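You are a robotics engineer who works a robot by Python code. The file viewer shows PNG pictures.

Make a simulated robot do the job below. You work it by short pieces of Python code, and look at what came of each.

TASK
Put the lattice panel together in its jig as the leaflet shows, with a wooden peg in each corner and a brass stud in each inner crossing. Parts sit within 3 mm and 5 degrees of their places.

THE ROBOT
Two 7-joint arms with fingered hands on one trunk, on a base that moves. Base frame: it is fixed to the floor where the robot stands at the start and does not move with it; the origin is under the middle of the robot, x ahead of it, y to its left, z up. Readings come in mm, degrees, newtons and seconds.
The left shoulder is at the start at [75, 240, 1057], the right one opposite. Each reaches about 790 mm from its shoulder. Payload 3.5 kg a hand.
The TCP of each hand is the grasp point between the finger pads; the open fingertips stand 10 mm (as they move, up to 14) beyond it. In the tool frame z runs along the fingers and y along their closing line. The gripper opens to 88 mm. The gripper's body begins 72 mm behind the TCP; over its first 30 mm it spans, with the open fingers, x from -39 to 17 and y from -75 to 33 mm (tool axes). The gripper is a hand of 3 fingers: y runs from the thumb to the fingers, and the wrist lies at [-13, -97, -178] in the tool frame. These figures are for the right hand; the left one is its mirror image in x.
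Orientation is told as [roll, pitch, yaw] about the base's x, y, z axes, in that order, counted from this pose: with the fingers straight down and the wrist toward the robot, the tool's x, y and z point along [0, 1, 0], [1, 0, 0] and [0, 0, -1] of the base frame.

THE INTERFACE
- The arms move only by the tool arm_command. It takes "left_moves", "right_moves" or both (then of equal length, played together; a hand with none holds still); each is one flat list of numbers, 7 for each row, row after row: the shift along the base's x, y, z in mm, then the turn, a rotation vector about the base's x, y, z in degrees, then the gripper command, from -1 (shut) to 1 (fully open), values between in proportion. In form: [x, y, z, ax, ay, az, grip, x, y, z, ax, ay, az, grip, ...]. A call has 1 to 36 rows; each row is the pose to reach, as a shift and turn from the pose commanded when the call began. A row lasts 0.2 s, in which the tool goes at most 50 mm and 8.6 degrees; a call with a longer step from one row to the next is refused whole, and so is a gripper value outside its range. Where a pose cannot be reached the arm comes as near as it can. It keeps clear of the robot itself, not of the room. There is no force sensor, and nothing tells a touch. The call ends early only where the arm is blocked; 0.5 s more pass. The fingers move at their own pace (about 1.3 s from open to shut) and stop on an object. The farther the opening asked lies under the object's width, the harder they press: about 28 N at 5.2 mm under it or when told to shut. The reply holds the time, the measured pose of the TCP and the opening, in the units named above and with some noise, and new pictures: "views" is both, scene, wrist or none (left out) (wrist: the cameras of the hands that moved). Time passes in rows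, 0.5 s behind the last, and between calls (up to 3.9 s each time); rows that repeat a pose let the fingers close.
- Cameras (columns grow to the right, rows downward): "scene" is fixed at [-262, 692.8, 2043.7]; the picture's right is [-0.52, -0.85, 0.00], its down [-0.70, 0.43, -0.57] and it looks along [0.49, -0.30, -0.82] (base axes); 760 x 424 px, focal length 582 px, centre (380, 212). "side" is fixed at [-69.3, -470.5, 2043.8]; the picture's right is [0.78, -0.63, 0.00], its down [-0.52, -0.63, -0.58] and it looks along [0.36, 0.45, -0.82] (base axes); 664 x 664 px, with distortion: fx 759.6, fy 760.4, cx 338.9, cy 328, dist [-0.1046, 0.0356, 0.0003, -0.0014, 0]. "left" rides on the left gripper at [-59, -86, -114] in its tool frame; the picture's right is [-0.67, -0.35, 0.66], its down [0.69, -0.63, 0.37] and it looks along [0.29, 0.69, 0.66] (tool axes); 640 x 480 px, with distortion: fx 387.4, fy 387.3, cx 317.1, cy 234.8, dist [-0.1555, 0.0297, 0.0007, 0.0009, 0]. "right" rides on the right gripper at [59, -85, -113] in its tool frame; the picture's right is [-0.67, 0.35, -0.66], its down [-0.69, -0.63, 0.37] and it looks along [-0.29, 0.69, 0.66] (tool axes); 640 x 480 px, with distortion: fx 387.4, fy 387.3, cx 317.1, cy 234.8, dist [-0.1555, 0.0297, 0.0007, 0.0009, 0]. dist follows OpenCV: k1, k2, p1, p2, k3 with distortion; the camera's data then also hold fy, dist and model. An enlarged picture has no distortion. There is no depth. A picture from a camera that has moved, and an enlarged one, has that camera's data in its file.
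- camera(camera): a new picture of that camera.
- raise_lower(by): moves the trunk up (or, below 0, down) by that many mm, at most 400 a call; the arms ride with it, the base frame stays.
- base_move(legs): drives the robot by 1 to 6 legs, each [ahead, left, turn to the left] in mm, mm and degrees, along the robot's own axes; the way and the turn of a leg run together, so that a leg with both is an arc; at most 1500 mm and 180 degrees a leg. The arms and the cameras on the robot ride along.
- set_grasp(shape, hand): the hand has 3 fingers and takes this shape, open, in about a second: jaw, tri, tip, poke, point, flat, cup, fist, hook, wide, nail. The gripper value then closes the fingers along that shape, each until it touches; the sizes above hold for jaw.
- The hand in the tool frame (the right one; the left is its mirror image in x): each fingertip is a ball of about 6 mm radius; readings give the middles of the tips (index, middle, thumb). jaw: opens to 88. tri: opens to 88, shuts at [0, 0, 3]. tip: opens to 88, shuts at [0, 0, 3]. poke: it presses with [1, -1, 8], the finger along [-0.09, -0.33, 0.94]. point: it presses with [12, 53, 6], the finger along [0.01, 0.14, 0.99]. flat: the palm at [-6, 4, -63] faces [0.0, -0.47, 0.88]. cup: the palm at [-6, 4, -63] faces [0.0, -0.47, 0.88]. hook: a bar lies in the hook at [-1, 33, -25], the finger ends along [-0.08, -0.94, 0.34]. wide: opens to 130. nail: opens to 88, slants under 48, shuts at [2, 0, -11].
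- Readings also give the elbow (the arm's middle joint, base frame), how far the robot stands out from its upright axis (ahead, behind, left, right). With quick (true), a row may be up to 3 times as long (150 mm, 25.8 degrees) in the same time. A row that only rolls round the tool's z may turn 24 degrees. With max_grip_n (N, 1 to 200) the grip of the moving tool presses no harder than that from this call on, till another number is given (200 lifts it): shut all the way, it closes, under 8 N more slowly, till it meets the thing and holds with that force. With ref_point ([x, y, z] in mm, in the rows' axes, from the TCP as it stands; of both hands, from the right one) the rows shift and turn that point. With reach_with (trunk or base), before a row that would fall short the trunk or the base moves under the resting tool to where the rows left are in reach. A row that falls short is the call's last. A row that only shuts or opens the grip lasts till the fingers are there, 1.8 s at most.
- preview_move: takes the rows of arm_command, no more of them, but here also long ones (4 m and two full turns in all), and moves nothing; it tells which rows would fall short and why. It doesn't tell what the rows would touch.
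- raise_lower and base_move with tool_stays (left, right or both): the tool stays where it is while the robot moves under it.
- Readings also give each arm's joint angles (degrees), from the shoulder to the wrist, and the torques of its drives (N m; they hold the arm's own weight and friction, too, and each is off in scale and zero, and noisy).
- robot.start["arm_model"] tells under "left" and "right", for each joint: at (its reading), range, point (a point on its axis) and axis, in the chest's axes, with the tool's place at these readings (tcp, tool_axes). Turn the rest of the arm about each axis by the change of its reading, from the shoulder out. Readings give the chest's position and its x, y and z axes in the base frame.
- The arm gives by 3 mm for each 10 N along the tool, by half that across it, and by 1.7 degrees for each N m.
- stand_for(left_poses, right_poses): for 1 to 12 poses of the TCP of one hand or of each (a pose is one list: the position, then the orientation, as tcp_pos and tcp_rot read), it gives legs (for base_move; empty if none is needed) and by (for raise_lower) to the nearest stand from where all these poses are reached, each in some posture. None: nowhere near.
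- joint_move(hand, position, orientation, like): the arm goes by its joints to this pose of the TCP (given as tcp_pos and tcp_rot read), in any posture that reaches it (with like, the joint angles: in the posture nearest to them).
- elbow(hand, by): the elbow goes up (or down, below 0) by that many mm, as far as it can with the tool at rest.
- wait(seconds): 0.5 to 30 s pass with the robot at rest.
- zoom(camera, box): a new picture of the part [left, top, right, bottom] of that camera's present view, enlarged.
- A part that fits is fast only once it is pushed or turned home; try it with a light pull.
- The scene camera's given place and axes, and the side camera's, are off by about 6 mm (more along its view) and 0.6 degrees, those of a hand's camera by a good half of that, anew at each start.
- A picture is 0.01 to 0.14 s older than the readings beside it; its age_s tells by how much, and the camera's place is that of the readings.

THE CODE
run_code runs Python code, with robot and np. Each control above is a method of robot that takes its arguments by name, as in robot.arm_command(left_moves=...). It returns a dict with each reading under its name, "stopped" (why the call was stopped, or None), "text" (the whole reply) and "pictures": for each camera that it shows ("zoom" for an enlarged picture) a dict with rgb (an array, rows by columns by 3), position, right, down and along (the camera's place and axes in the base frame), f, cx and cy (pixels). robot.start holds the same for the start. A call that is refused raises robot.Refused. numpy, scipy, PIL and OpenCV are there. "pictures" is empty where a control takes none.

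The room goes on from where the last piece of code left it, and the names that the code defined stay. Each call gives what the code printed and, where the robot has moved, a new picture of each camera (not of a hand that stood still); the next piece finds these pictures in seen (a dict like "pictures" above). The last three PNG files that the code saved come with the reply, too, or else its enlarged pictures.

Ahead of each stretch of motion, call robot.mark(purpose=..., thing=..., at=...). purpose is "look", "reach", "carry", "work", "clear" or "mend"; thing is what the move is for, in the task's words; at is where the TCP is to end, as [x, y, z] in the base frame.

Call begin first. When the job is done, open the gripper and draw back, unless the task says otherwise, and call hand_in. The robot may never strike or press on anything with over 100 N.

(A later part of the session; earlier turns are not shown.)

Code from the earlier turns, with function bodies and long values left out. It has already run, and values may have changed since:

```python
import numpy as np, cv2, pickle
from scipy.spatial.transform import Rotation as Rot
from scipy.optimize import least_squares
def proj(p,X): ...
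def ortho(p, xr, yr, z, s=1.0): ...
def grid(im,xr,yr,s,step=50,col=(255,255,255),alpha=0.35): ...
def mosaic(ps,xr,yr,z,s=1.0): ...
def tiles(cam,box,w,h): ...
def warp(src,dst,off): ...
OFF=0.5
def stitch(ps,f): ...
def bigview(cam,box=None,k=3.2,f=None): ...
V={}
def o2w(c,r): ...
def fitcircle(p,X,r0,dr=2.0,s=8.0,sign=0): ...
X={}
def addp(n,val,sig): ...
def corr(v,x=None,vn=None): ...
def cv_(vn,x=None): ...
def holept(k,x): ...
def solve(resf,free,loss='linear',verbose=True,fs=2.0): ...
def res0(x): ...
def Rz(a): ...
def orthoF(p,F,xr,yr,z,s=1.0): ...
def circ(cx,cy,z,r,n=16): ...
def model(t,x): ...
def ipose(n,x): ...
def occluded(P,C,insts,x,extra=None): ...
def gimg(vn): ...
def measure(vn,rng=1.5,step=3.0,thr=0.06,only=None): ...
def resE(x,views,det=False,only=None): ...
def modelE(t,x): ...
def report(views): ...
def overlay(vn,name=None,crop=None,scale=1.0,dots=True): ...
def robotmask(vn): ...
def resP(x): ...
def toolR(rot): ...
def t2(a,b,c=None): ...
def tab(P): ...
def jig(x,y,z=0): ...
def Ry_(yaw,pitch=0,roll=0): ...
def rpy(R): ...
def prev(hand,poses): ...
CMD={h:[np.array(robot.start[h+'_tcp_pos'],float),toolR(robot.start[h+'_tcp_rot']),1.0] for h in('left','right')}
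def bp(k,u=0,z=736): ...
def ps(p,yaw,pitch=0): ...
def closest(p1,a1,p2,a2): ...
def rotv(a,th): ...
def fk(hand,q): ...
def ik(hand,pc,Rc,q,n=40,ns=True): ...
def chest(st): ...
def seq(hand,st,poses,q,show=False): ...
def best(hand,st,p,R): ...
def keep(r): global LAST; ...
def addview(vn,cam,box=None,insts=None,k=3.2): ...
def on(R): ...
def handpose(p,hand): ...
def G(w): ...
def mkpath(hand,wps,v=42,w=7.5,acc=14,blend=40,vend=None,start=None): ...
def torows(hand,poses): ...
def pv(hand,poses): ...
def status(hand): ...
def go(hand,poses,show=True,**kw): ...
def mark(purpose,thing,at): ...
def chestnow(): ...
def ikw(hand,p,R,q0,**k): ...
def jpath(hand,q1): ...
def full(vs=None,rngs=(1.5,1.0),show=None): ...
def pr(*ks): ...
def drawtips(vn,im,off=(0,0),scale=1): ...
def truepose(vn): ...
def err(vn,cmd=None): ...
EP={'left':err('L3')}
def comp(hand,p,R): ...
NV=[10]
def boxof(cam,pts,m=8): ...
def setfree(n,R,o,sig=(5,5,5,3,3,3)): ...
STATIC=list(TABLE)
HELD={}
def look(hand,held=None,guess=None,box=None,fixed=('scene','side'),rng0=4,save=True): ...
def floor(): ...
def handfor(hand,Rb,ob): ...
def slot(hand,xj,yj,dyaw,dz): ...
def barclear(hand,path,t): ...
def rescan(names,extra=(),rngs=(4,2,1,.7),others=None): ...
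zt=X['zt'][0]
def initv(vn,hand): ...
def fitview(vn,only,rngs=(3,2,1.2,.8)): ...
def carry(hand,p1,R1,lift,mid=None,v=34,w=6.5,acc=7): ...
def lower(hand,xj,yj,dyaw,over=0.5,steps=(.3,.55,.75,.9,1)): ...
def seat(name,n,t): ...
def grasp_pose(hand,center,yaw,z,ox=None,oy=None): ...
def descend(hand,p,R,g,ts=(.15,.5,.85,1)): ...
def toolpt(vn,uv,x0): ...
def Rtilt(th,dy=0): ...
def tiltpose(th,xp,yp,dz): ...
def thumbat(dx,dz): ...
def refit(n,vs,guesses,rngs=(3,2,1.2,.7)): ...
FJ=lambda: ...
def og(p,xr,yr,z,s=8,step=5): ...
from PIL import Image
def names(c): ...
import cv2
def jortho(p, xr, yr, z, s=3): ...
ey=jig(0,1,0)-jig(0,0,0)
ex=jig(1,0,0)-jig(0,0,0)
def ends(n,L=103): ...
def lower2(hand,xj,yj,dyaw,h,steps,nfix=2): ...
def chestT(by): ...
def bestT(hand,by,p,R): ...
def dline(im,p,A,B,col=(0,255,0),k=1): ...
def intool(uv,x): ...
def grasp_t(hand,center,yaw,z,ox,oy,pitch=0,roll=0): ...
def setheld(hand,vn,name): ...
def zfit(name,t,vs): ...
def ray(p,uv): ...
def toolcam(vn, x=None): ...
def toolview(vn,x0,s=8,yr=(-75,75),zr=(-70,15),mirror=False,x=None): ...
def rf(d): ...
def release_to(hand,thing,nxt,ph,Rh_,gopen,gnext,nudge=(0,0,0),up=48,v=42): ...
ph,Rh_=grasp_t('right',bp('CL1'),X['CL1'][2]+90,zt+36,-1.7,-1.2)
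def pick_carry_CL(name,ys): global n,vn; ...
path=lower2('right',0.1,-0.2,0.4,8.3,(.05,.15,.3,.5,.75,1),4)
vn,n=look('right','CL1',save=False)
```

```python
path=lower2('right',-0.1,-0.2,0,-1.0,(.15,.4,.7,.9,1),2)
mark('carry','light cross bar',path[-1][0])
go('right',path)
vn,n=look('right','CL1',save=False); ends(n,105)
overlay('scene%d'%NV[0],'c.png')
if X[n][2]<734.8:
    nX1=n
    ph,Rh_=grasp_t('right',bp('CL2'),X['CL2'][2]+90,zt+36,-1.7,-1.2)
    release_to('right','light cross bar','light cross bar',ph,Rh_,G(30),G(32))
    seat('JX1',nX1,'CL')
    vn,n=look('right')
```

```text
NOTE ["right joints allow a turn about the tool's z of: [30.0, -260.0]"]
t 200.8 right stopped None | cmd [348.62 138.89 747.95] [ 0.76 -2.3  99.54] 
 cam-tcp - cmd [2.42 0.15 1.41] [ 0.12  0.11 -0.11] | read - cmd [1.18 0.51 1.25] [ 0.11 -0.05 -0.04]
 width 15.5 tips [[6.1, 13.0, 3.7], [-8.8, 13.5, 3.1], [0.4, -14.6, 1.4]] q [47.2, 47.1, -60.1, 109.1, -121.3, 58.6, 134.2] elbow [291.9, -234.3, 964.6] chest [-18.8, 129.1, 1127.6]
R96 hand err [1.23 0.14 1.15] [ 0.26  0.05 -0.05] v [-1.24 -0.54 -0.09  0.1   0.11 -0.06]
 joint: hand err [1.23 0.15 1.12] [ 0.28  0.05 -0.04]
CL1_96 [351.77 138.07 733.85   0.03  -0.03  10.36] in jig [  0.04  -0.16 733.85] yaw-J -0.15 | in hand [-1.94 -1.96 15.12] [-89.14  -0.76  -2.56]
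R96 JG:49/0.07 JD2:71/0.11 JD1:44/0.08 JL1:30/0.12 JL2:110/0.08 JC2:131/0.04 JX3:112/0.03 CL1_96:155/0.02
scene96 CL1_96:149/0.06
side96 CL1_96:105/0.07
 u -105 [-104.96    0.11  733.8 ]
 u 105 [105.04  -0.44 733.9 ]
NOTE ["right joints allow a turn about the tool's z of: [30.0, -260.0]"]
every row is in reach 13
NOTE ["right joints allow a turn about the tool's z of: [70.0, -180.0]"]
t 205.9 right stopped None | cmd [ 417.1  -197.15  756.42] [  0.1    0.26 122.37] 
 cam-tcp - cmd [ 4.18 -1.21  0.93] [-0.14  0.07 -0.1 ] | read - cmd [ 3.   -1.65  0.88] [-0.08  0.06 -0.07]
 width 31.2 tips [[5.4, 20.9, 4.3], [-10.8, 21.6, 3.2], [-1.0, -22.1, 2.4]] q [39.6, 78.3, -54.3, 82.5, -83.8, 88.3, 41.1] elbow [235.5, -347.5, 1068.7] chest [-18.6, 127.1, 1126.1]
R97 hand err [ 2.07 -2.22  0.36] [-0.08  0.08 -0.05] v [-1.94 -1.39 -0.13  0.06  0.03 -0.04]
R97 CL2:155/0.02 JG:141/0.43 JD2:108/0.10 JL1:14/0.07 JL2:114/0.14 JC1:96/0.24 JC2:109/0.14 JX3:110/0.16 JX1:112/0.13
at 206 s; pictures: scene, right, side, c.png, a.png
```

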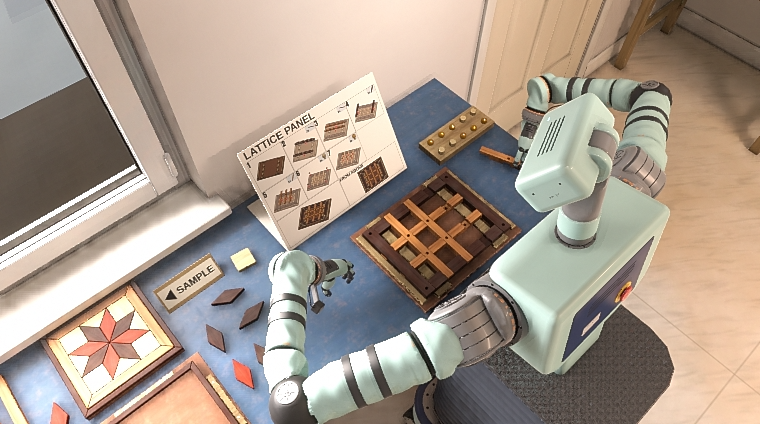

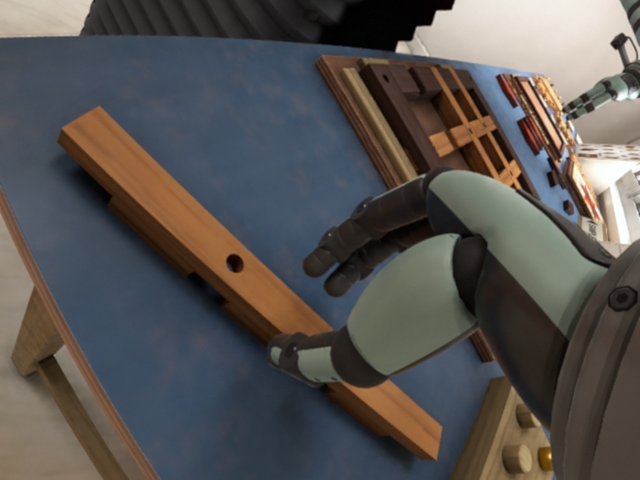

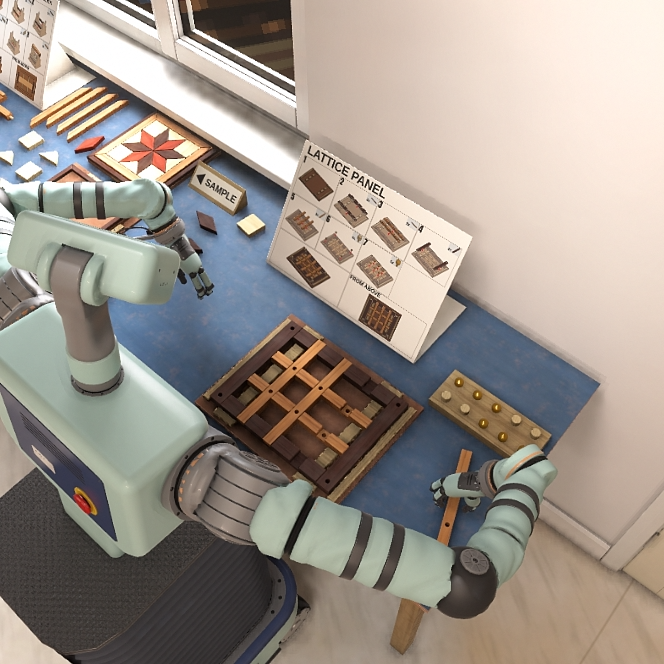

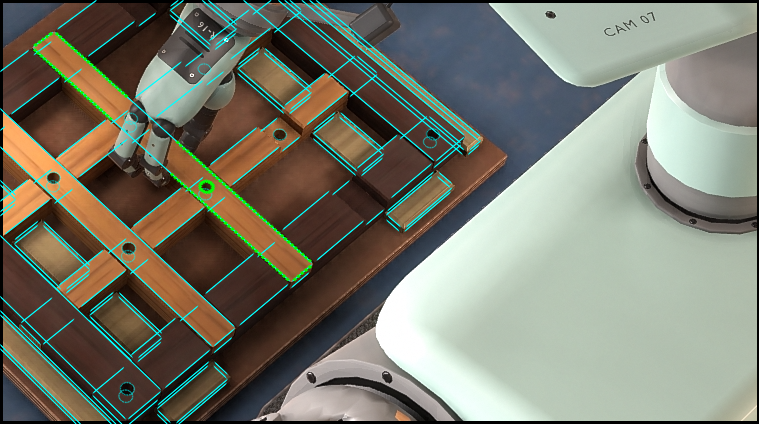

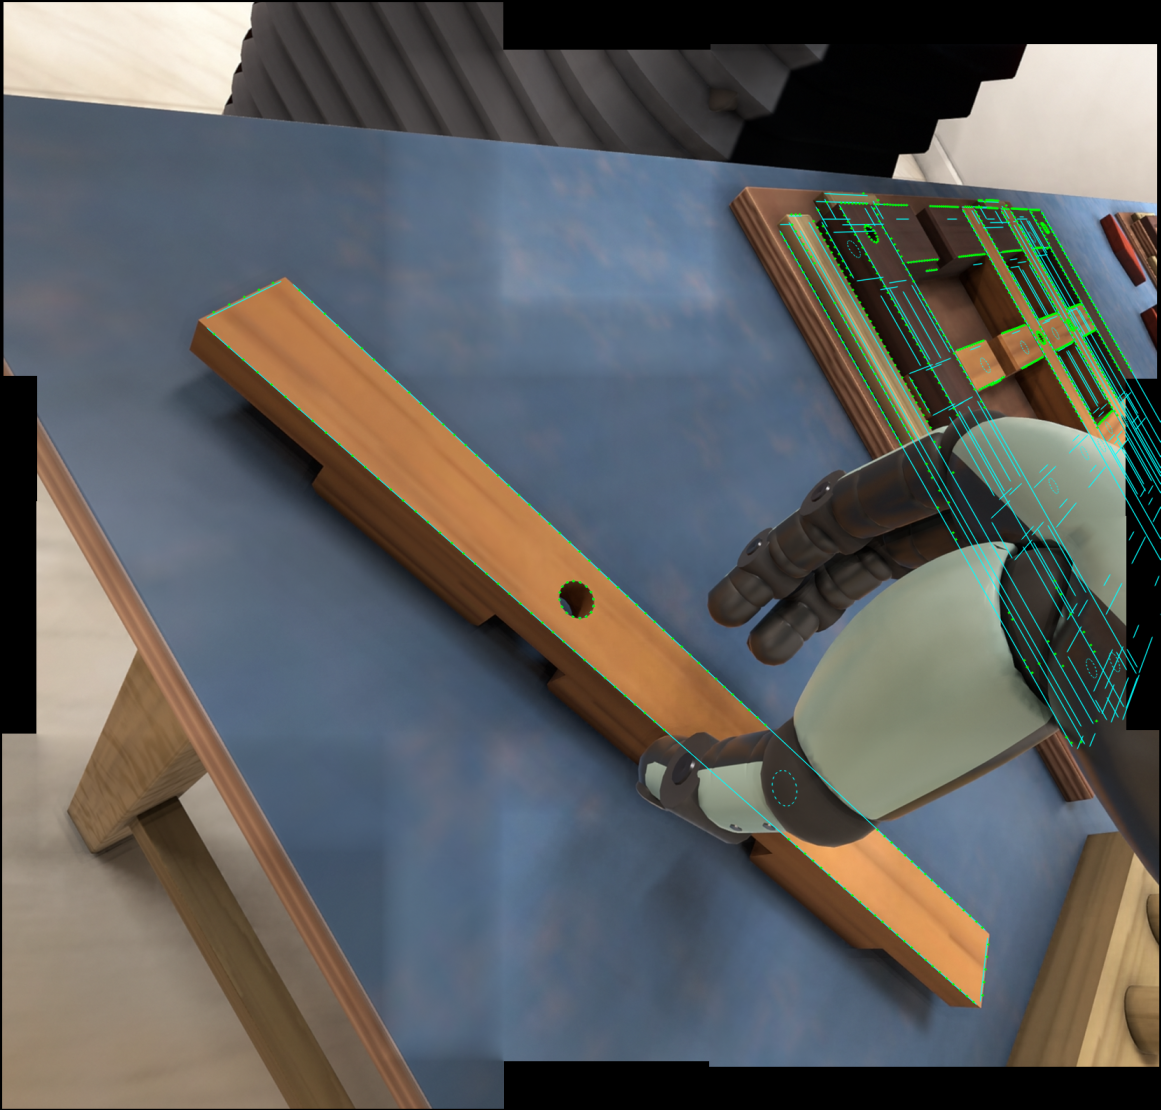

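```python
name='CL2'
pg,Rg=grasp_t('right',bp(name),X[name][2]+90,zt+16.8,-1.7,-1.4)
mark('reach','light cross bar',pg)
go('right',descend('right',pg,Rg,G(32),ts=(.25,.7,1))+[(pg,Rg,-1)],max_grip_n=10)
STATIC.remove(name)
vn,n=look('right',name,ipose(name,X),save=False)
Rh,oh=HELD['right']; assert abs(oh[0]+1.7)<3 and 13<oh[2]<18.7
a=np.degrees(np.arctan2(Rh[1,0],-Rh[0,0])); print('in-hand yaw',a)
HELD['right']=(Rot.from_euler('z',a+0.6,degrees=True).as_matrix()@Rh if 0 else Rh,oh)
EP['right']=(np.array([.9,.3,.6]),np.array([0,0,.2]))
p1,R1=slot('right',0.1,-70.2,-0.5,14)
path=carry('right',p1,R1,54,v=34,acc=7)
ok=pv('right',path); print(ok,len(path)); assert ok=='every row is in reach'
mark('carry','light cross bar',p1)
go('right',path)
vn,n=look('right',name,save=False); ends(n,105)
overlay('scene%d'%NV[0],'c.png')
```

```text
NOTE ["right joints allow a turn about the tool's z of: [70.0, -180.0]"]
t 208.0 right stopped None | cmd [ 416.15 -194.6   737.98] [ -0.11  -0.03 122.38] 
 cam-tcp - cmd [3.18 0.85 0.59] [ 0.   -0.16 -0.03] | read - cmd [ 1.65 -0.8  -0.18] [-0.06 -0.15 -0.18]
 width 17.3 tips [[3.8, 12.1, 3.4], [-10.4, 12.3, 2.7], [0.1, -18.2, 2.7]] q [38.7, 76.0, -54.8, 80.7, -84.0, 86.6, 40.4] elbow [235.4, -344.4, 1055.5] chest [-18.7, 127.2, 1126.1]
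R98 hand err [ 1.57 -0.3   0.39] [-0.02 -0.16 -0.04] v [-1.45 -1.25 -0.51 -0.01 -0.02  0.  ]
 joint: hand err [ 1.47 -0.18  0.18] [-0.   -0.12 -0.05]
CL2_98 [ 421.15 -198.18  721.99   -0.25    0.08   31.88] in jig [   6.94 -343.42  721.99] yaw-J 21.38 | in hand [-1.11 -4.74 16.19] [-90.44   0.29  -0.21]
R98 JG:110/0.25 JD2:110/0.07 JL1:8/0.06 JL2:114/0.12 JC1:95/0.17 JC2:109/0.15 JX3:96/0.14 JX1:110/0.13 CL2_98:157/0.02
scene98 CL2_98:82/0.18
side98 CL2_98:109/0.09
in-hand yaw -0.4447690101619199
every row is in reach 15
NOTE ["right joints allow a turn about the tool's z of: [40.0, -250.0]"]
t 211.3 right stopped None | cmd [361.69  73.31 763.7 ] [ -0.29  -0.21 100.25] 
 cam-tcp - cmd [2.09 1.58 1.27] [ 0.05  0.03 -0.07] | read - cmd [1.21 0.59 1.4 ] [ 0.09  0.   -0.05]
 width 16.1 tips [[4.0, 10.6, 2.7], [-9.1, 11.8, 2.8], [-0.2, -15.5, 2.0]] q [44.9, 57.9, -56.8, 113.7, -114.5, 59.5, 126.7] elbow [279.5, -282.7, 995.6] chest [-19.4, 128.8, 1127.2]
R99 hand err [0.62 0.84 1.37] [0.03 0.03 0.03] v [-1.04 -0.7  -0.87  0.05 -0.05 -0.06]
 joint: hand err [0.62 0.84 1.34] [0.04 0.03 0.03]
CL2_99 [364.22  71.13 748.99  -0.67  -0.66   9.69] in jig [  0.07 -68.25 748.99] yaw-J -0.81 | in hand [-1.27 -3.38 16.03] [-90.58  -0.4   -0.92]
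R99 JG:154/0.38 JD2:89/0.12 JD1:24/0.13 JL1:53/0.04 JL2:110/0.05 JC1:54/0.08 JC2:138/0.06 JX3:132/0.07 JX1:123/0.05 CL2_99:159/0.02
scene99 CL2_99:144/0.05
side99 CL2_99:108/0.11
 u -105 [-104.91  -66.77  747.78]
 u 105 [105.05 -69.74 750.2 ]
at 211 s; pictures: scene, right, side, c.png
```

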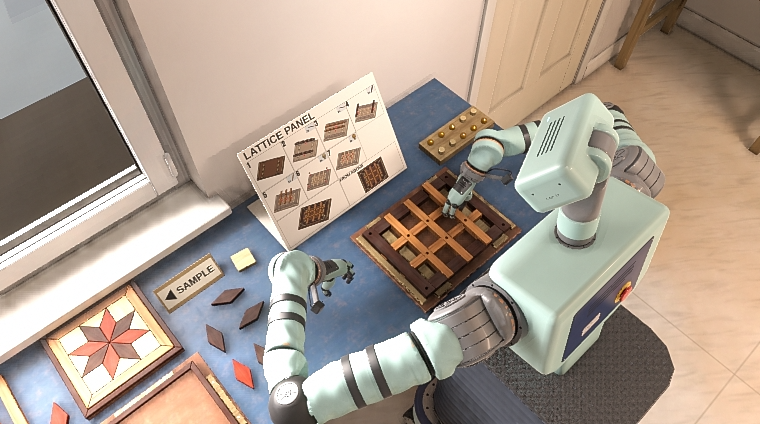

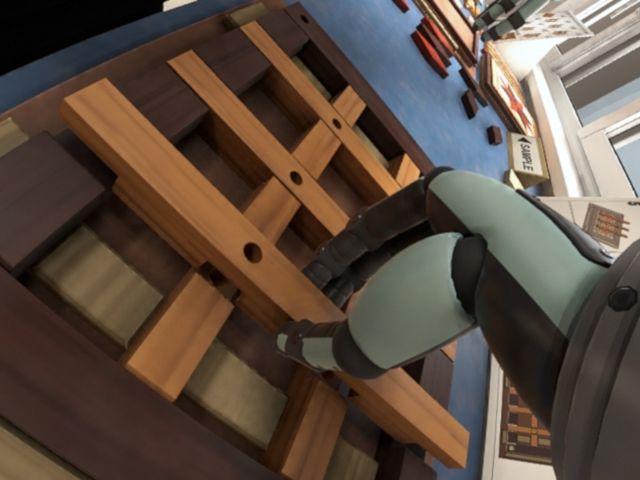

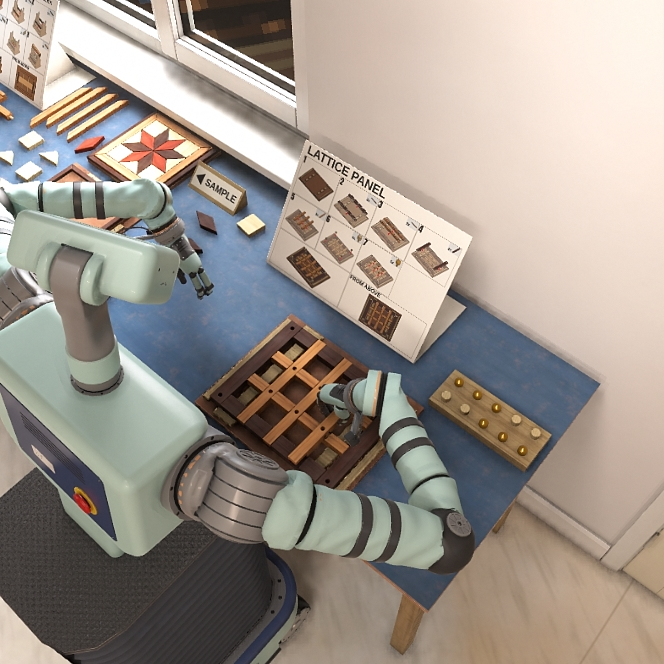

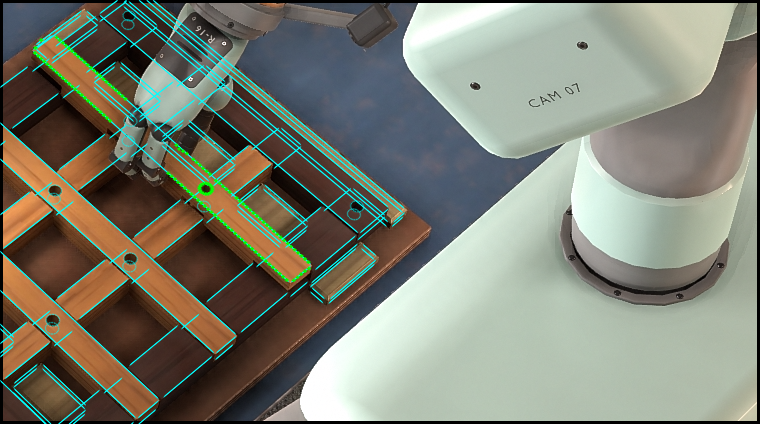

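```python
path=lower2('right',0.0,-70.1,-0.25,8.3,(.05,.2,.45,.75,1),4)
mark('carry','light cross bar',slot('right',0,-70.2,0,0)[0])
go('right',path,show=False)
vn,n=look('right','CL2',save=False); ends(n,105)
Rb,ob=ipose(n,X); e=[tab(ob+Rb@[u,0,0]) for u in(-105,105)]
if max(abs(a[1]+70.2) for a in e)<1.8 and max(a[2] for a in e)<744.3:
    go('right',lower2('right',-0.1,-70.2,0,-1.0,(.15,.4,.7,.9,1),2))
    vn,n=look('right','CL2',save=False); ends(n,105)
overlay('scene%d'%NV[0],'c.png')
```

```text
NOTE ["right joints allow a turn about the tool's z of: [40.0, -250.0]"]
R100 hand err [0.91 0.52 0.5 ] [ 0.12  0.13 -0.06] v [-0.78 -0.94 -1.17 -0.02 -0.01  0.04]
 joint: hand err [0.92 0.51 0.48] [ 0.12  0.13 -0.06]
CL2_100 [364.99  69.01 741.66  -0.02  -0.51  10.38] in jig [  0.44 -70.48 741.66] yaw-J -0.13 | in hand [-1.49 -3.41 15.91] [-90.36  -0.98  -1.04]
R100 JG:150/0.38 JD2:94/0.12 JD1:35/0.08 JL1:50/0.07 JL2:107/0.07 JC1:48/0.05 JC2:138/0.04 JX3:126/0.07 JX1:118/0.10 CL2_100:158/0.03
scene100 CL2_100:146/0.05
side100 CL2_100:103/0.12
 u -105 [-104.56  -70.24  740.72]
 u 105 [105.43 -70.72 742.59]
NOTE ["right joints allow a turn about the tool's z of: [40.0, -250.0]"]
t 214.1 right stopped None | cmd [361.7   71.5  748.61] [  0.88  -0.9  100.93] 
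 cam-tcp - cmd [3.37 2.2  2.86] [ 0.14 -0.38 -0.21] | read - cmd [2.2  0.7  1.19] [ 0.27 -0.33 -0.34]
 width 16.0 tips [[4.0, 10.6, 2.7], [-9.1, 11.8, 2.8], [-0.2, -15.5, 2.0]] q [43.8, 56.9, -57.2, 110.6, -112.2, 58.6, 122.8] elbow [276.2, -277.7, 987.5] chest [-19.8, 128.9, 1127.3]
R101 hand err [1.4  0.74 1.22] [ 0.16 -0.32 -0.15] v [-2.82 -0.02 -0.33  0.08 -0.03  0.01]
 joint: hand err [1.41 0.74 1.2 ] [ 0.17 -0.32 -0.15]
CL2_101 [364.75  69.45 733.92  -0.11  -0.01  10.36] in jig [  0.28 -70.   733.92] yaw-J -0.15 | in hand [-1.24 -3.33 15.82] [-90.43  -0.55  -1.11]
R101 JG:139/0.24 JD2:96/0.13 JD1:43/0.10 JL1:46/0.09 JL2:108/0.08 JC1:57/0.09 JC2:132/0.05 JX3:139/0.06 JX1:113/0.07 CL2_101:159/0.03
scene101 CL2_101:152/0.08
side101 CL2_101:106/0.13
 u -105 [-104.71  -69.73  733.9 ]
 u 105 [105.28 -70.28 733.94]
at 214 s; pictures: scene, right, side, c.png
```

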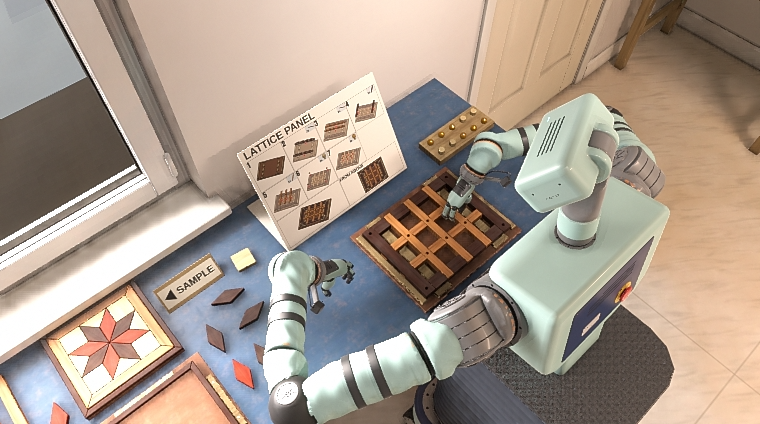

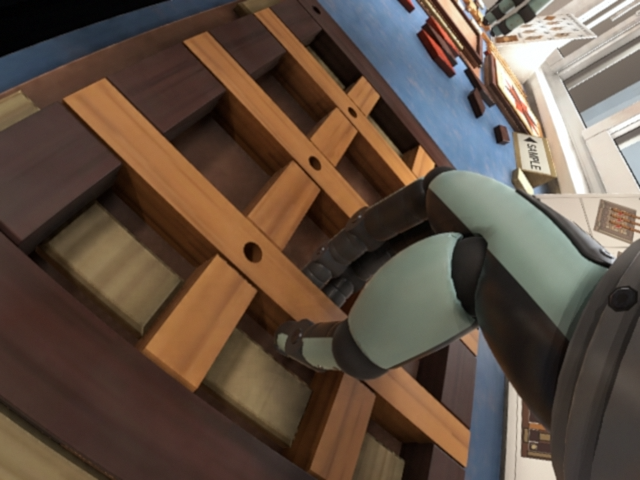

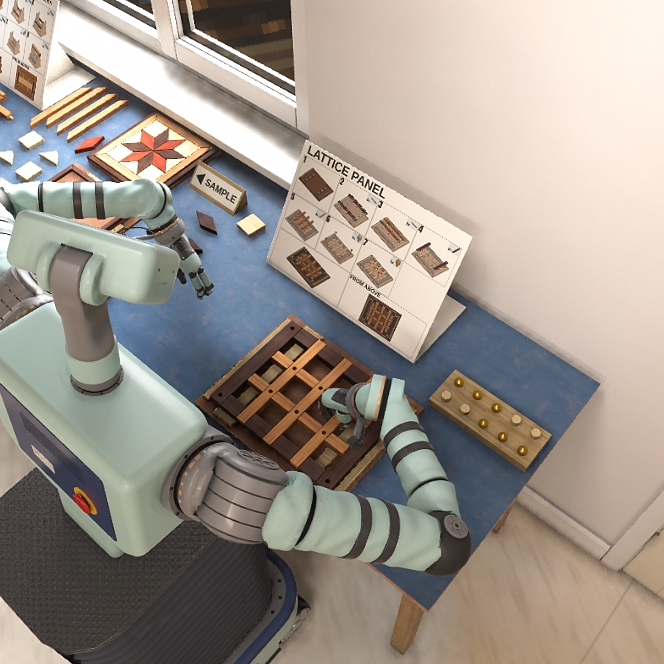

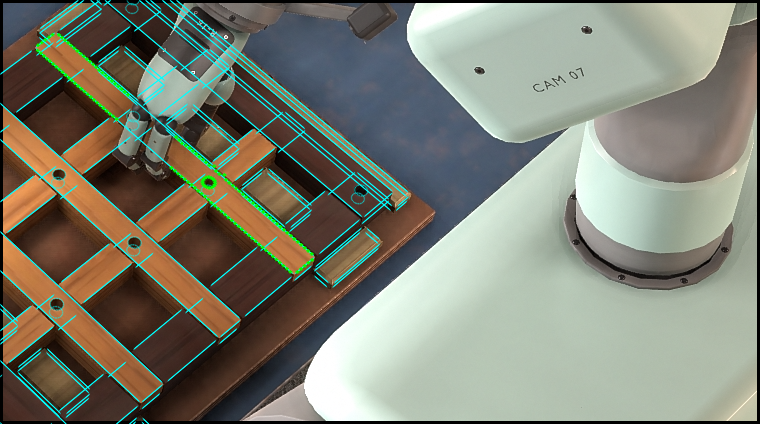

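```python
nX2=n
# leaflet plane: rectify
A=jig(218,-95,zt); up_=(jig(365,-95,988)-A); up_/=np.linalg.norm(up_)
def leaf(p,yr,hr,s):
    ys=np.arange(yr[1],yr[0],-1/s); hs=np.arange(hr[1],hr[0],-1/s); H,Y=np.meshgrid(hs,ys,indexing='ij')
    W=A+(Y[...,None]+95)*ey+H[...,None]*up_; uv=(proj(p,W)-OFF).astype(np.float32)
    return cv2.remap(np.ascontiguousarray(p['rgb']),uv[...,0],uv[...,1],cv2.INTER_CUBIC)
addview('sdL','side',[290,215,420,330],[],k=6)
addview('scL','scene',[270,110,400,215],[],k=6)
a=leaf(cv_('sdL'),(0,225),(95,200),6); b=leaf(cv_('R83'),(0,225),(95,200),6)
Image.fromarray(np.vstack([a,b])).save('a.png')
c1=V['R84']['rgb'][1030:1360,230:580]; c2=V['R83']['rgb'][820:1200,60:680]; c3=V['R91']['rgb'][1200:1530,1480:1658]
o=np.zeros((380,1200,3),np.uint8); o[:330,:350]=c1; o[:,360:980]=c2; o[:330,990:1168]=c3
Image.fromarray(o).resize((1500,475)).save('b.png')
```

```text
at 214 s; pictures: a.png, b.png
```

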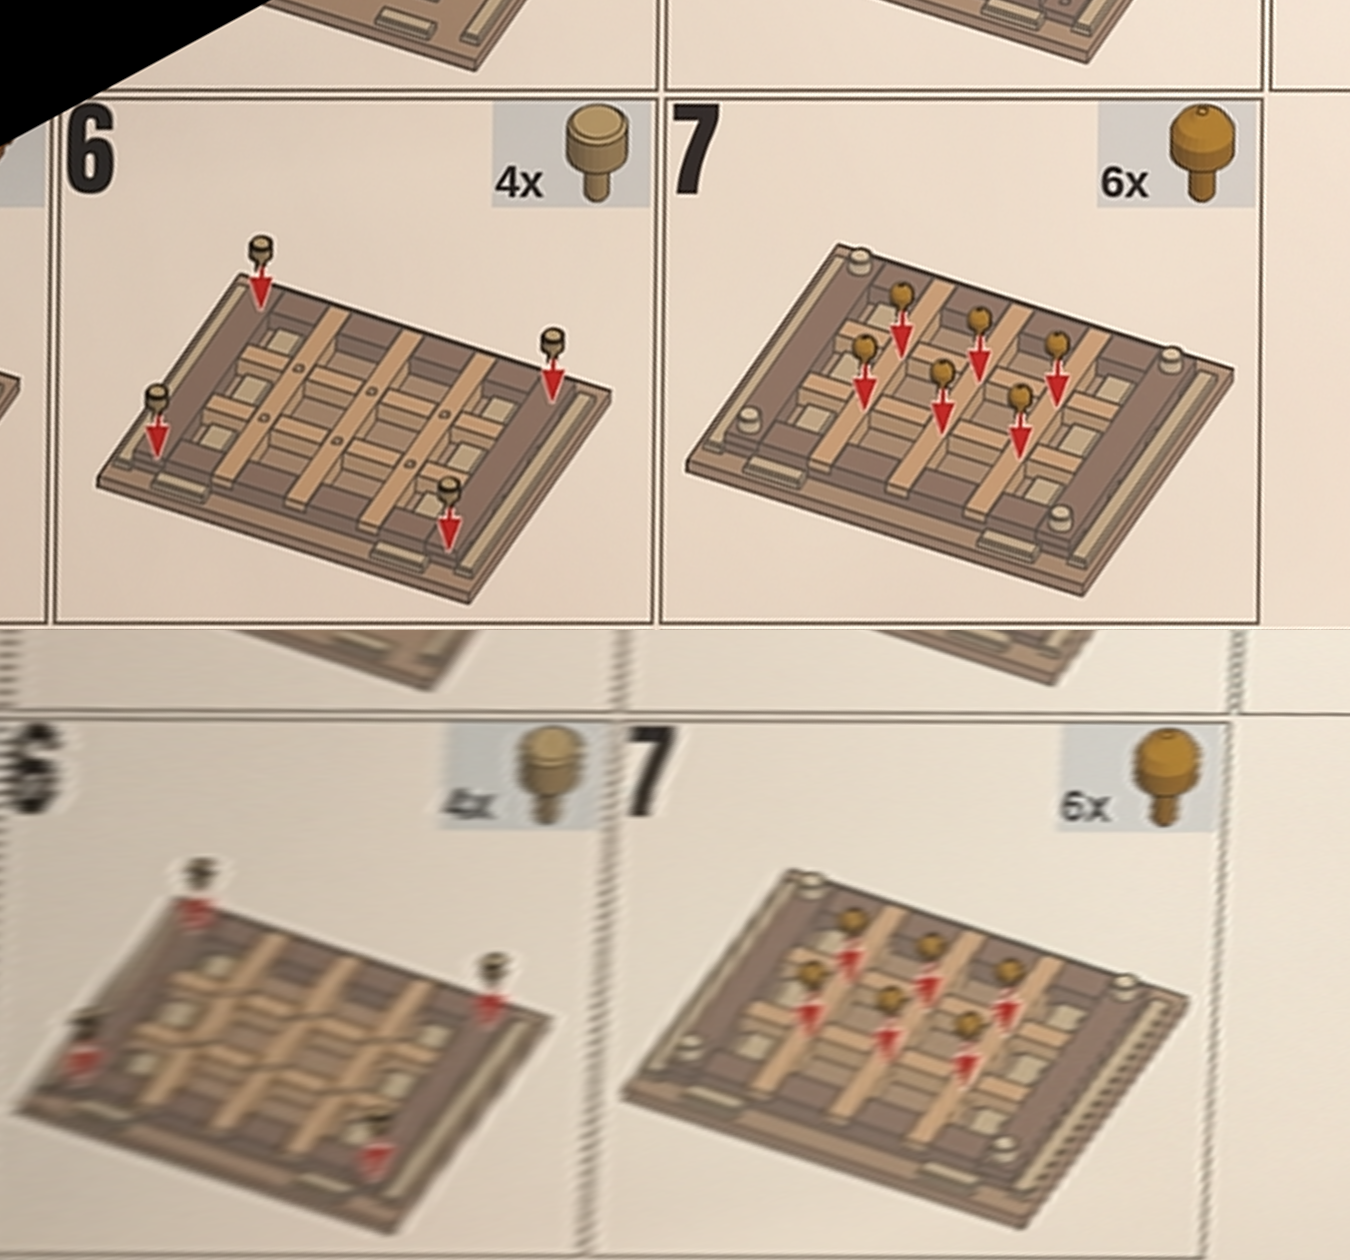

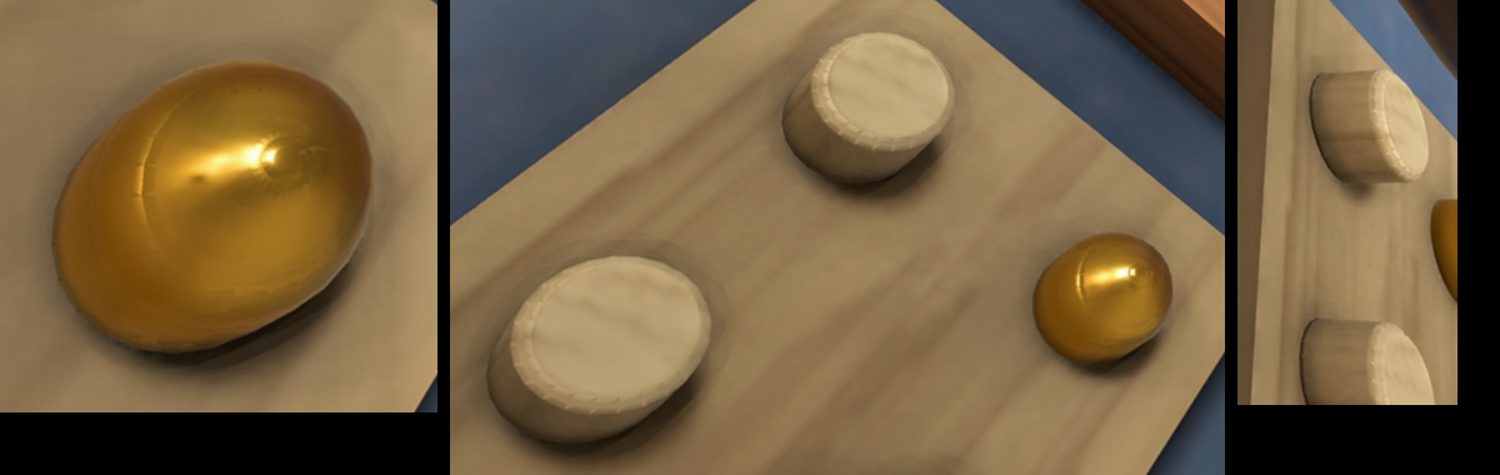

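```python
from scipy.spatial import ConvexHull
PG=dict(r=9.65,h=14.0,ch=1.0,hc=6.0,hs=14.0,rs=3.9,L=18.0,rt=2.8,lt=2.0,dp=2.0)
def prof(kind,g):
    if kind=='P': head=[(g['r'],0),(g['r'],g['h']-g['ch']),(g['r']-g['ch'],g['h'])]
    elif kind=='S':
        head=[(g['r'],0),(g['r'],g['hc'])]+[(g['r']*np.cos(a)**(2/g['dp']),g['hc']+(g['hs']-g['hc'])*np.sin(a)**(2/g['dp'])) for a in np.radians([15,30,45,60,80])]
    return dict(head=head,shank=[(g['rs'],0),(g['rs'],-g['L']+g['lt']),(g['rt'],-g['L'])])
ANG=np.linspace(0,2*np.pi,48,endpoint=False)
def revpts(pr): return np.concatenate([np.c_[r*np.cos(ANG),r*np.sin(ANG),np.full(48,z)] for r,z in pr])
def pegR(a): return Rot.from_rotvec([-a[4],a[3],0],degrees=True).as_matrix()   # a[3],a[4]: lean of the top toward +x,+y
def segdist(o,P,A,B):
    # distance between ray segments o->P(n,3) and segment A-B
    best=np.full(len(P),1e9); d=P-o; L=np.linalg.norm(d,axis=1); d=d/L[:,None]
    for s in np.linspace(0,1,9):
        C=A+(B-A)*s; t=np.clip((C-o)@d.T,0,L); best=np.minimum(best,np.linalg.norm(o+d*t[:,None]-C,axis=1))
    return best
def handcaps(p,R,tips):
    caps=[]
    for i in(0,1):
        t=tips[i]; dip=t+[0,7.5,-10]; pip=t+[0,17,-29]; caps+=[(t,dip,7),(dip,pip,8.5),(pip,np.array([t[0],24,-66]),9)]
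    t=tips[2]; ip=t+[0,-11,-19]; caps+=[(t,ip,8.3),(ip,np.array([0,-36,-50]),10),(np.array([0,-36,-55]),np.array([0,-30,-90]),18),(np.array([-3,10,-78]),np.array([-10,-60,-150]),28)]
    return [(p+R@a,p+R@b,r) for a,b,r in caps]
def vimg(vn):
    v=V[vn]
    if 'lg' not in v: v['lg']=cv2.GaussianBlur(np.log(v['rgb'].astype(np.float32)+12),(0,0),1.0)
    return v['lg']
def silmeas(vn,kind,a,parts,rng,g=None,caps=(),step=1.0,zmin=None,thr=.02):
    g=g or PG; c=cv_(vn); im=vimg(vn); H,W=im.shape[:2]; R=pegR(a); out=[]
    scl=c['f']/((a[:3]-c['position'])@np.array(c['along']))
    pr=prof(kind,g); uvh=proj(c,revpts(pr['head'])@R.T+a[:3])
    if uvh.min()<-2000: return out
    hullh=uvh[ConvexHull(uvh).vertices].astype(np.float32)
    for part in parts:
        Lp=revpts(pr[part]); Pw=Lp@R.T+a[:3]; uv=proj(c,Pw); hv=ConvexHull(uv).vertices; acc=0
        for i,j in zip(hv,np.roll(hv,-1)):
            d=uv[j]-uv[i]; l=np.linalg.norm(d); nrm=np.array([d[1],-d[0]])/l
            while acc<l:
                t=acc/l; acc+=step*scl; P=Pw[i]*(1-t)+Pw[j]*t; q=proj(c,P)
                if zmin is not None and P[2]<zmin: continue
                if part=='shank' and cv2.pointPolygonTest(hullh,(float(q[0]),float(q[1])),True)>-(rng+.5)*scl: continue
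                out.append([part,i,j,t,nrm,q,P])
            acc-=l
    if not out: return out
    P=np.array([o[6] for o in out]); ok=np.ones(len(P),bool)
    for A_,B_,r in caps: ok&=segdist(c['position'],P,A_,B_)>r
    res=[]; ts=np.arange(-rng*scl,rng*scl+.01,.4)
    for o,k in zip(out,ok):
        q,nrm=o[5],o[4]
        if not k or not(8<q[0]<W-8 and 8<q[1]<H-8) or not V[vn]['valid'][int(q[1]),int(q[0])]: continue
        tg=np.array([-nrm[1],nrm[0]]); pts=(q+ts[None,:,None]*nrm+(np.array([-.25,0,.25])*scl)[:,None,None]*tg-OFF).astype(np.float32)
        p_=cv2.remap(im,pts[...,0],pts[...,1],cv2.INTER_CUBIC).mean(0)
        gr=np.gradient(p_,axis=0)/.4; gm=gr.mean(1,keepdims=True); gr=np.sqrt(gm[:,0]**2+3*((gr-gm)**2).mean(1))
        m=np.argmax(gr*np.exp(-.5*(ts/(1.5*rng*scl))**2))
        if m in(0,len(ts)-1) or gr[m]<thr or gr[m]<max(gr[m-1],gr[m+1]): continue
        dd=.5*(gr[m-1]-gr[m+1])/(gr[m-1]-2*gr[m]+gr[m+1]-1e-9)
        res.append((o[0],o[1],o[2],o[3],nrm,q+nrm*(ts[m]+.4*dd),scl))
    return res
def silres(vn,kind,a,ms,g=None):
    if not ms: return np.zeros(0)
    pr=prof(kind,g or PG); Lp={k:revpts(v) for k,v in pr.items()}; R=pegR(a)
    P=np.array([Lp[m[0]][m[1]]*(1-m[3])+Lp[m[0]][m[2]]*m[3] for m in ms])@R.T+a[:3]
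    return ((proj(cv_(vn),P)-np.array([m[5] for m in ms]))*np.array([m[4] for m in ms])).sum(1)/ms[0][6]
def pegvis(vn,kind,a,ms,parts=('head','shank'),half=22,size=400,g=None,extra=()):
    c=cv_(vn); R=pegR(a); scl=c['f']/((a[:3]-c['position'])@np.array(c['along'])); q0=proj(c,a[:3]); k=size/(2*half*scl)
    M=np.array([[k,0,size/2-(q0[0]-OFF)*k],[0,k,size/2-(q0[1]-OFF)*k]]); im=cv2.warpAffine(V[vn]['rgb'],M,(size,size),flags=cv2.INTER_CUBIC)
    T_=lambda uv:np.round(((uv-q0)*k+size/2)*16).astype(np.int32)
    for part in parts:
        uv=proj(c,revpts(prof(kind,g or PG)[part])@R.T+a[:3]); cv2.polylines(im,[T_(uv[ConvexHull(uv).vertices])],True,(0,255,255),1,cv2.LINE_AA,4)
    for P in extra: cv2.polylines(im,[T_(proj(c,P))],True,(255,0,255),1,cv2.LINE_AA,4)
    for m in ms: cv2.circle(im,tuple(T_(m[5]).tolist()),22,(0,255,0),-1,cv2.LINE_AA,4)
    cv2.putText(im,vn,(3,12),0,.45,(255,255,255)); return im
def grid2(ims,n):
    ims=ims+[np.zeros_like(ims[0])]*(-len(ims)%n); return np.vstack([np.hstack(ims[i:i+n]) for i in range(0,len(ims),n)])
# holder
addview('scH','scene',[410,95,505,170],[],k=6); addview('sdH','side',[425,365,555,470],[],k=6)
ZH=741.3
HOLD={}; kinds={}
for i,(row,xr) in enumerate((('n',183.5),('f',229.0))):
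    for j in range(5):
        nm=row+str(j); kinds[nm]='P' if nm in('n0','n1','f3','f4') else 'S'; HOLD[nm]=np.r_[jig(xr,-199.5-45.2*j,ZH),0,0]
HV=['R81','R83','R84','R86','scH','sdH']
def vcaps(vn): 
    if V[vn]['cam'] in('left','right'): return handcaps(*truepose(vn),V[vn]['tips'])
    return []
gk=['r','h','hc','hs','dp']
for rng in(2,1.2,.7,.5):
    MS={(nm,v):silmeas(v,kinds[nm],HOLD[nm],['head'],rng,caps=vcaps(v)) for nm in HOLD for v in HV}
    def f(z):
        g=dict(PG); g.update(zip(gk,z[21:])); 
        r=[silres(v,kinds[nm],np.r_[z[2*i:2*i+2],z[20],0,0],MS[nm,v],g) for i,nm in enumerate(HOLD) for v in HV]
        return np.concatenate(r+[(z[21:]-[9.65,14,6,14,2])*.2])
    s_=least_squares(f,np.r_[np.concatenate([HOLD[k][:2] for k in HOLD]),ZH,[PG[k] for k in gk]],loss='cauchy',f_scale=.2*max(1,rng))
    ZH=s_.x[20]; PG.update(zip(gk,s_.x[21:]))
    for i,nm in enumerate(HOLD): HOLD[nm][:3]=np.r_[s_.x[2*i:2*i+2],ZH]
print(ZH,PG,np.median(np.abs(s_.fun)))
for nm in HOLD: print(nm,kinds[nm],tab(HOLD[nm][:3]))
Image.fromarray(grid2([pegvis(v,kinds[nm],HOLD[nm],MS[nm,v],['head'],16,300) for nm,v in[('n0','R81'),('n0','R83'),('n0','sdH'),('n0','scH'),('f4','R81'),('f0','R81'),('f0','R83'),('f0','R86'),('f0','sdH'),('f0','scH')]],5)).save('a.png')
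```

```text
743.7661749217212 {'r': np.float64(9.262028179188425), 'h': np.float64(13.314163038933739), 'ch': 1.0, 'hc': np.float64(2.582014449853662), 'hs': np.float64(9.362350095201785), 'rs': 3.9, 'L': 18.0, 'rt': 2.8, 'lt': 2.0, 'dp': np.float64(6.965348859351434)} 0.0879596638186615
n0 P [ 181.86 -199.87  743.77]
n1 P [ 181.74 -244.8   743.77]
n2 S [ 182.28 -289.82  743.77]
n3 S [ 182.23 -334.79  743.77]
n4 S [ 182.21 -379.78  743.77]
f0 S [ 227.32 -199.9   743.77]
f1 S [ 226.93 -244.83  743.77]
f2 S [ 227.14 -289.79  743.77]
f3 P [ 226.88 -334.72  743.77]
f4 P [ 226.85 -379.64  743.77]
at 214 s; pictures: a.png
```

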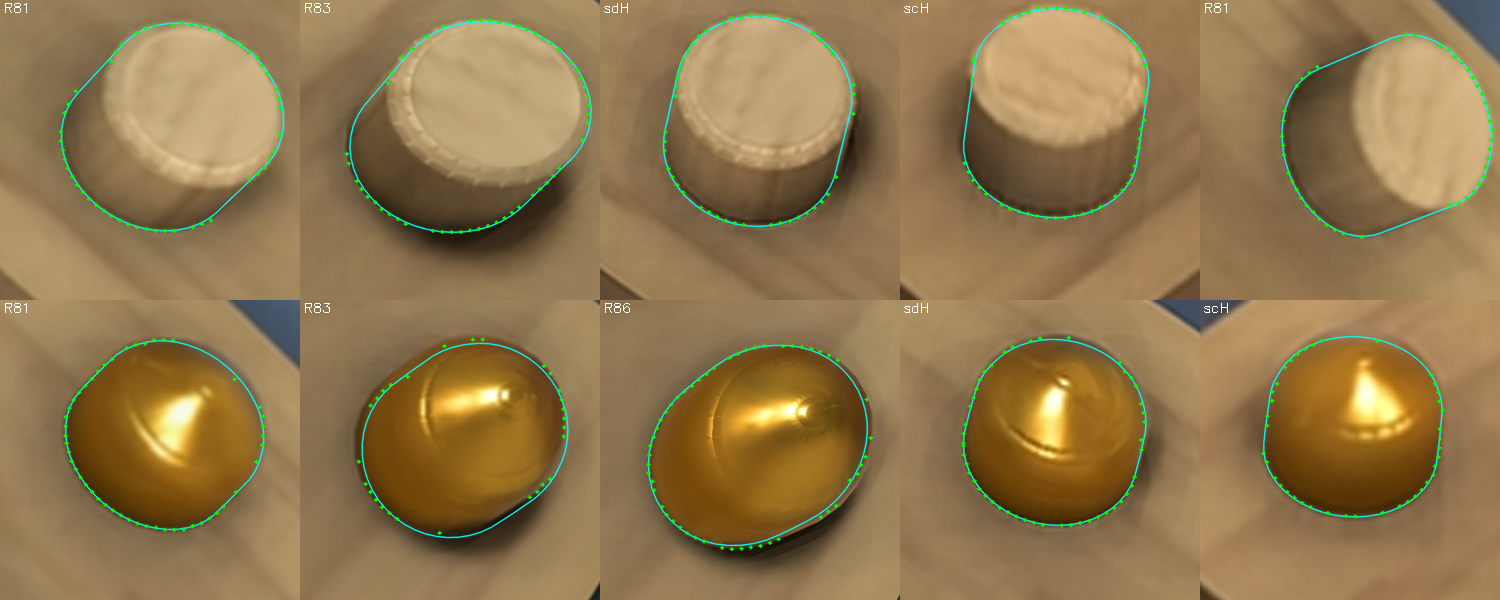

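```python
CMD['left'][0]=CMD['left'][0]
vn,n=look('left',save=False); vLp=vn
addview('LH','left',[130,85,215,165],[],k=6); X['v_LH']=X['v_'+vLp].copy()
def copypose(dst,src):
    for k in('position','right','down','along'): V[dst][k]=V[src][k]
    X['v_'+dst]=X['v_'+src].copy()
copypose('LH',vLp)
ims=[pegvis(v,kinds[nm],HOLD[nm],[],['head'],16,300) for nm,v in[('n2','LH'),('n3','LH'),('n4','LH'),('f3','LH'),('f4','LH'),('n0','R91'),('n1','R91'),('f0','R91'),('n3','L66'),('f0','L66')]]
Image.fromarray(grid2(ims,5)).save('a.png')
Image.fromarray(V['LH']['rgb']).save('b.png')
```

```text
L102 hand err [-0.32 -0.18 -1.86] [-0.35  0.08  0.3 ] v [-0.99 -0.21  0.36  0.12  0.02 -0.08]
L102 JG:336/0.53 JD2:106/0.14 JD1:78/0.17 JL1:105/0.07 JL2:114/0.15 JC1:162/0.15 JC2:159/0.21 JX3:170/0.08 JX1:186/0.11
LH cam in tool [ -59.63  -84.58 -113.8 ] [-38.43 -19.91  37.55  39.22 -36.12  20.98  16.38  39.78  37.85]
at 214 s; pictures: a.png, b.png
```

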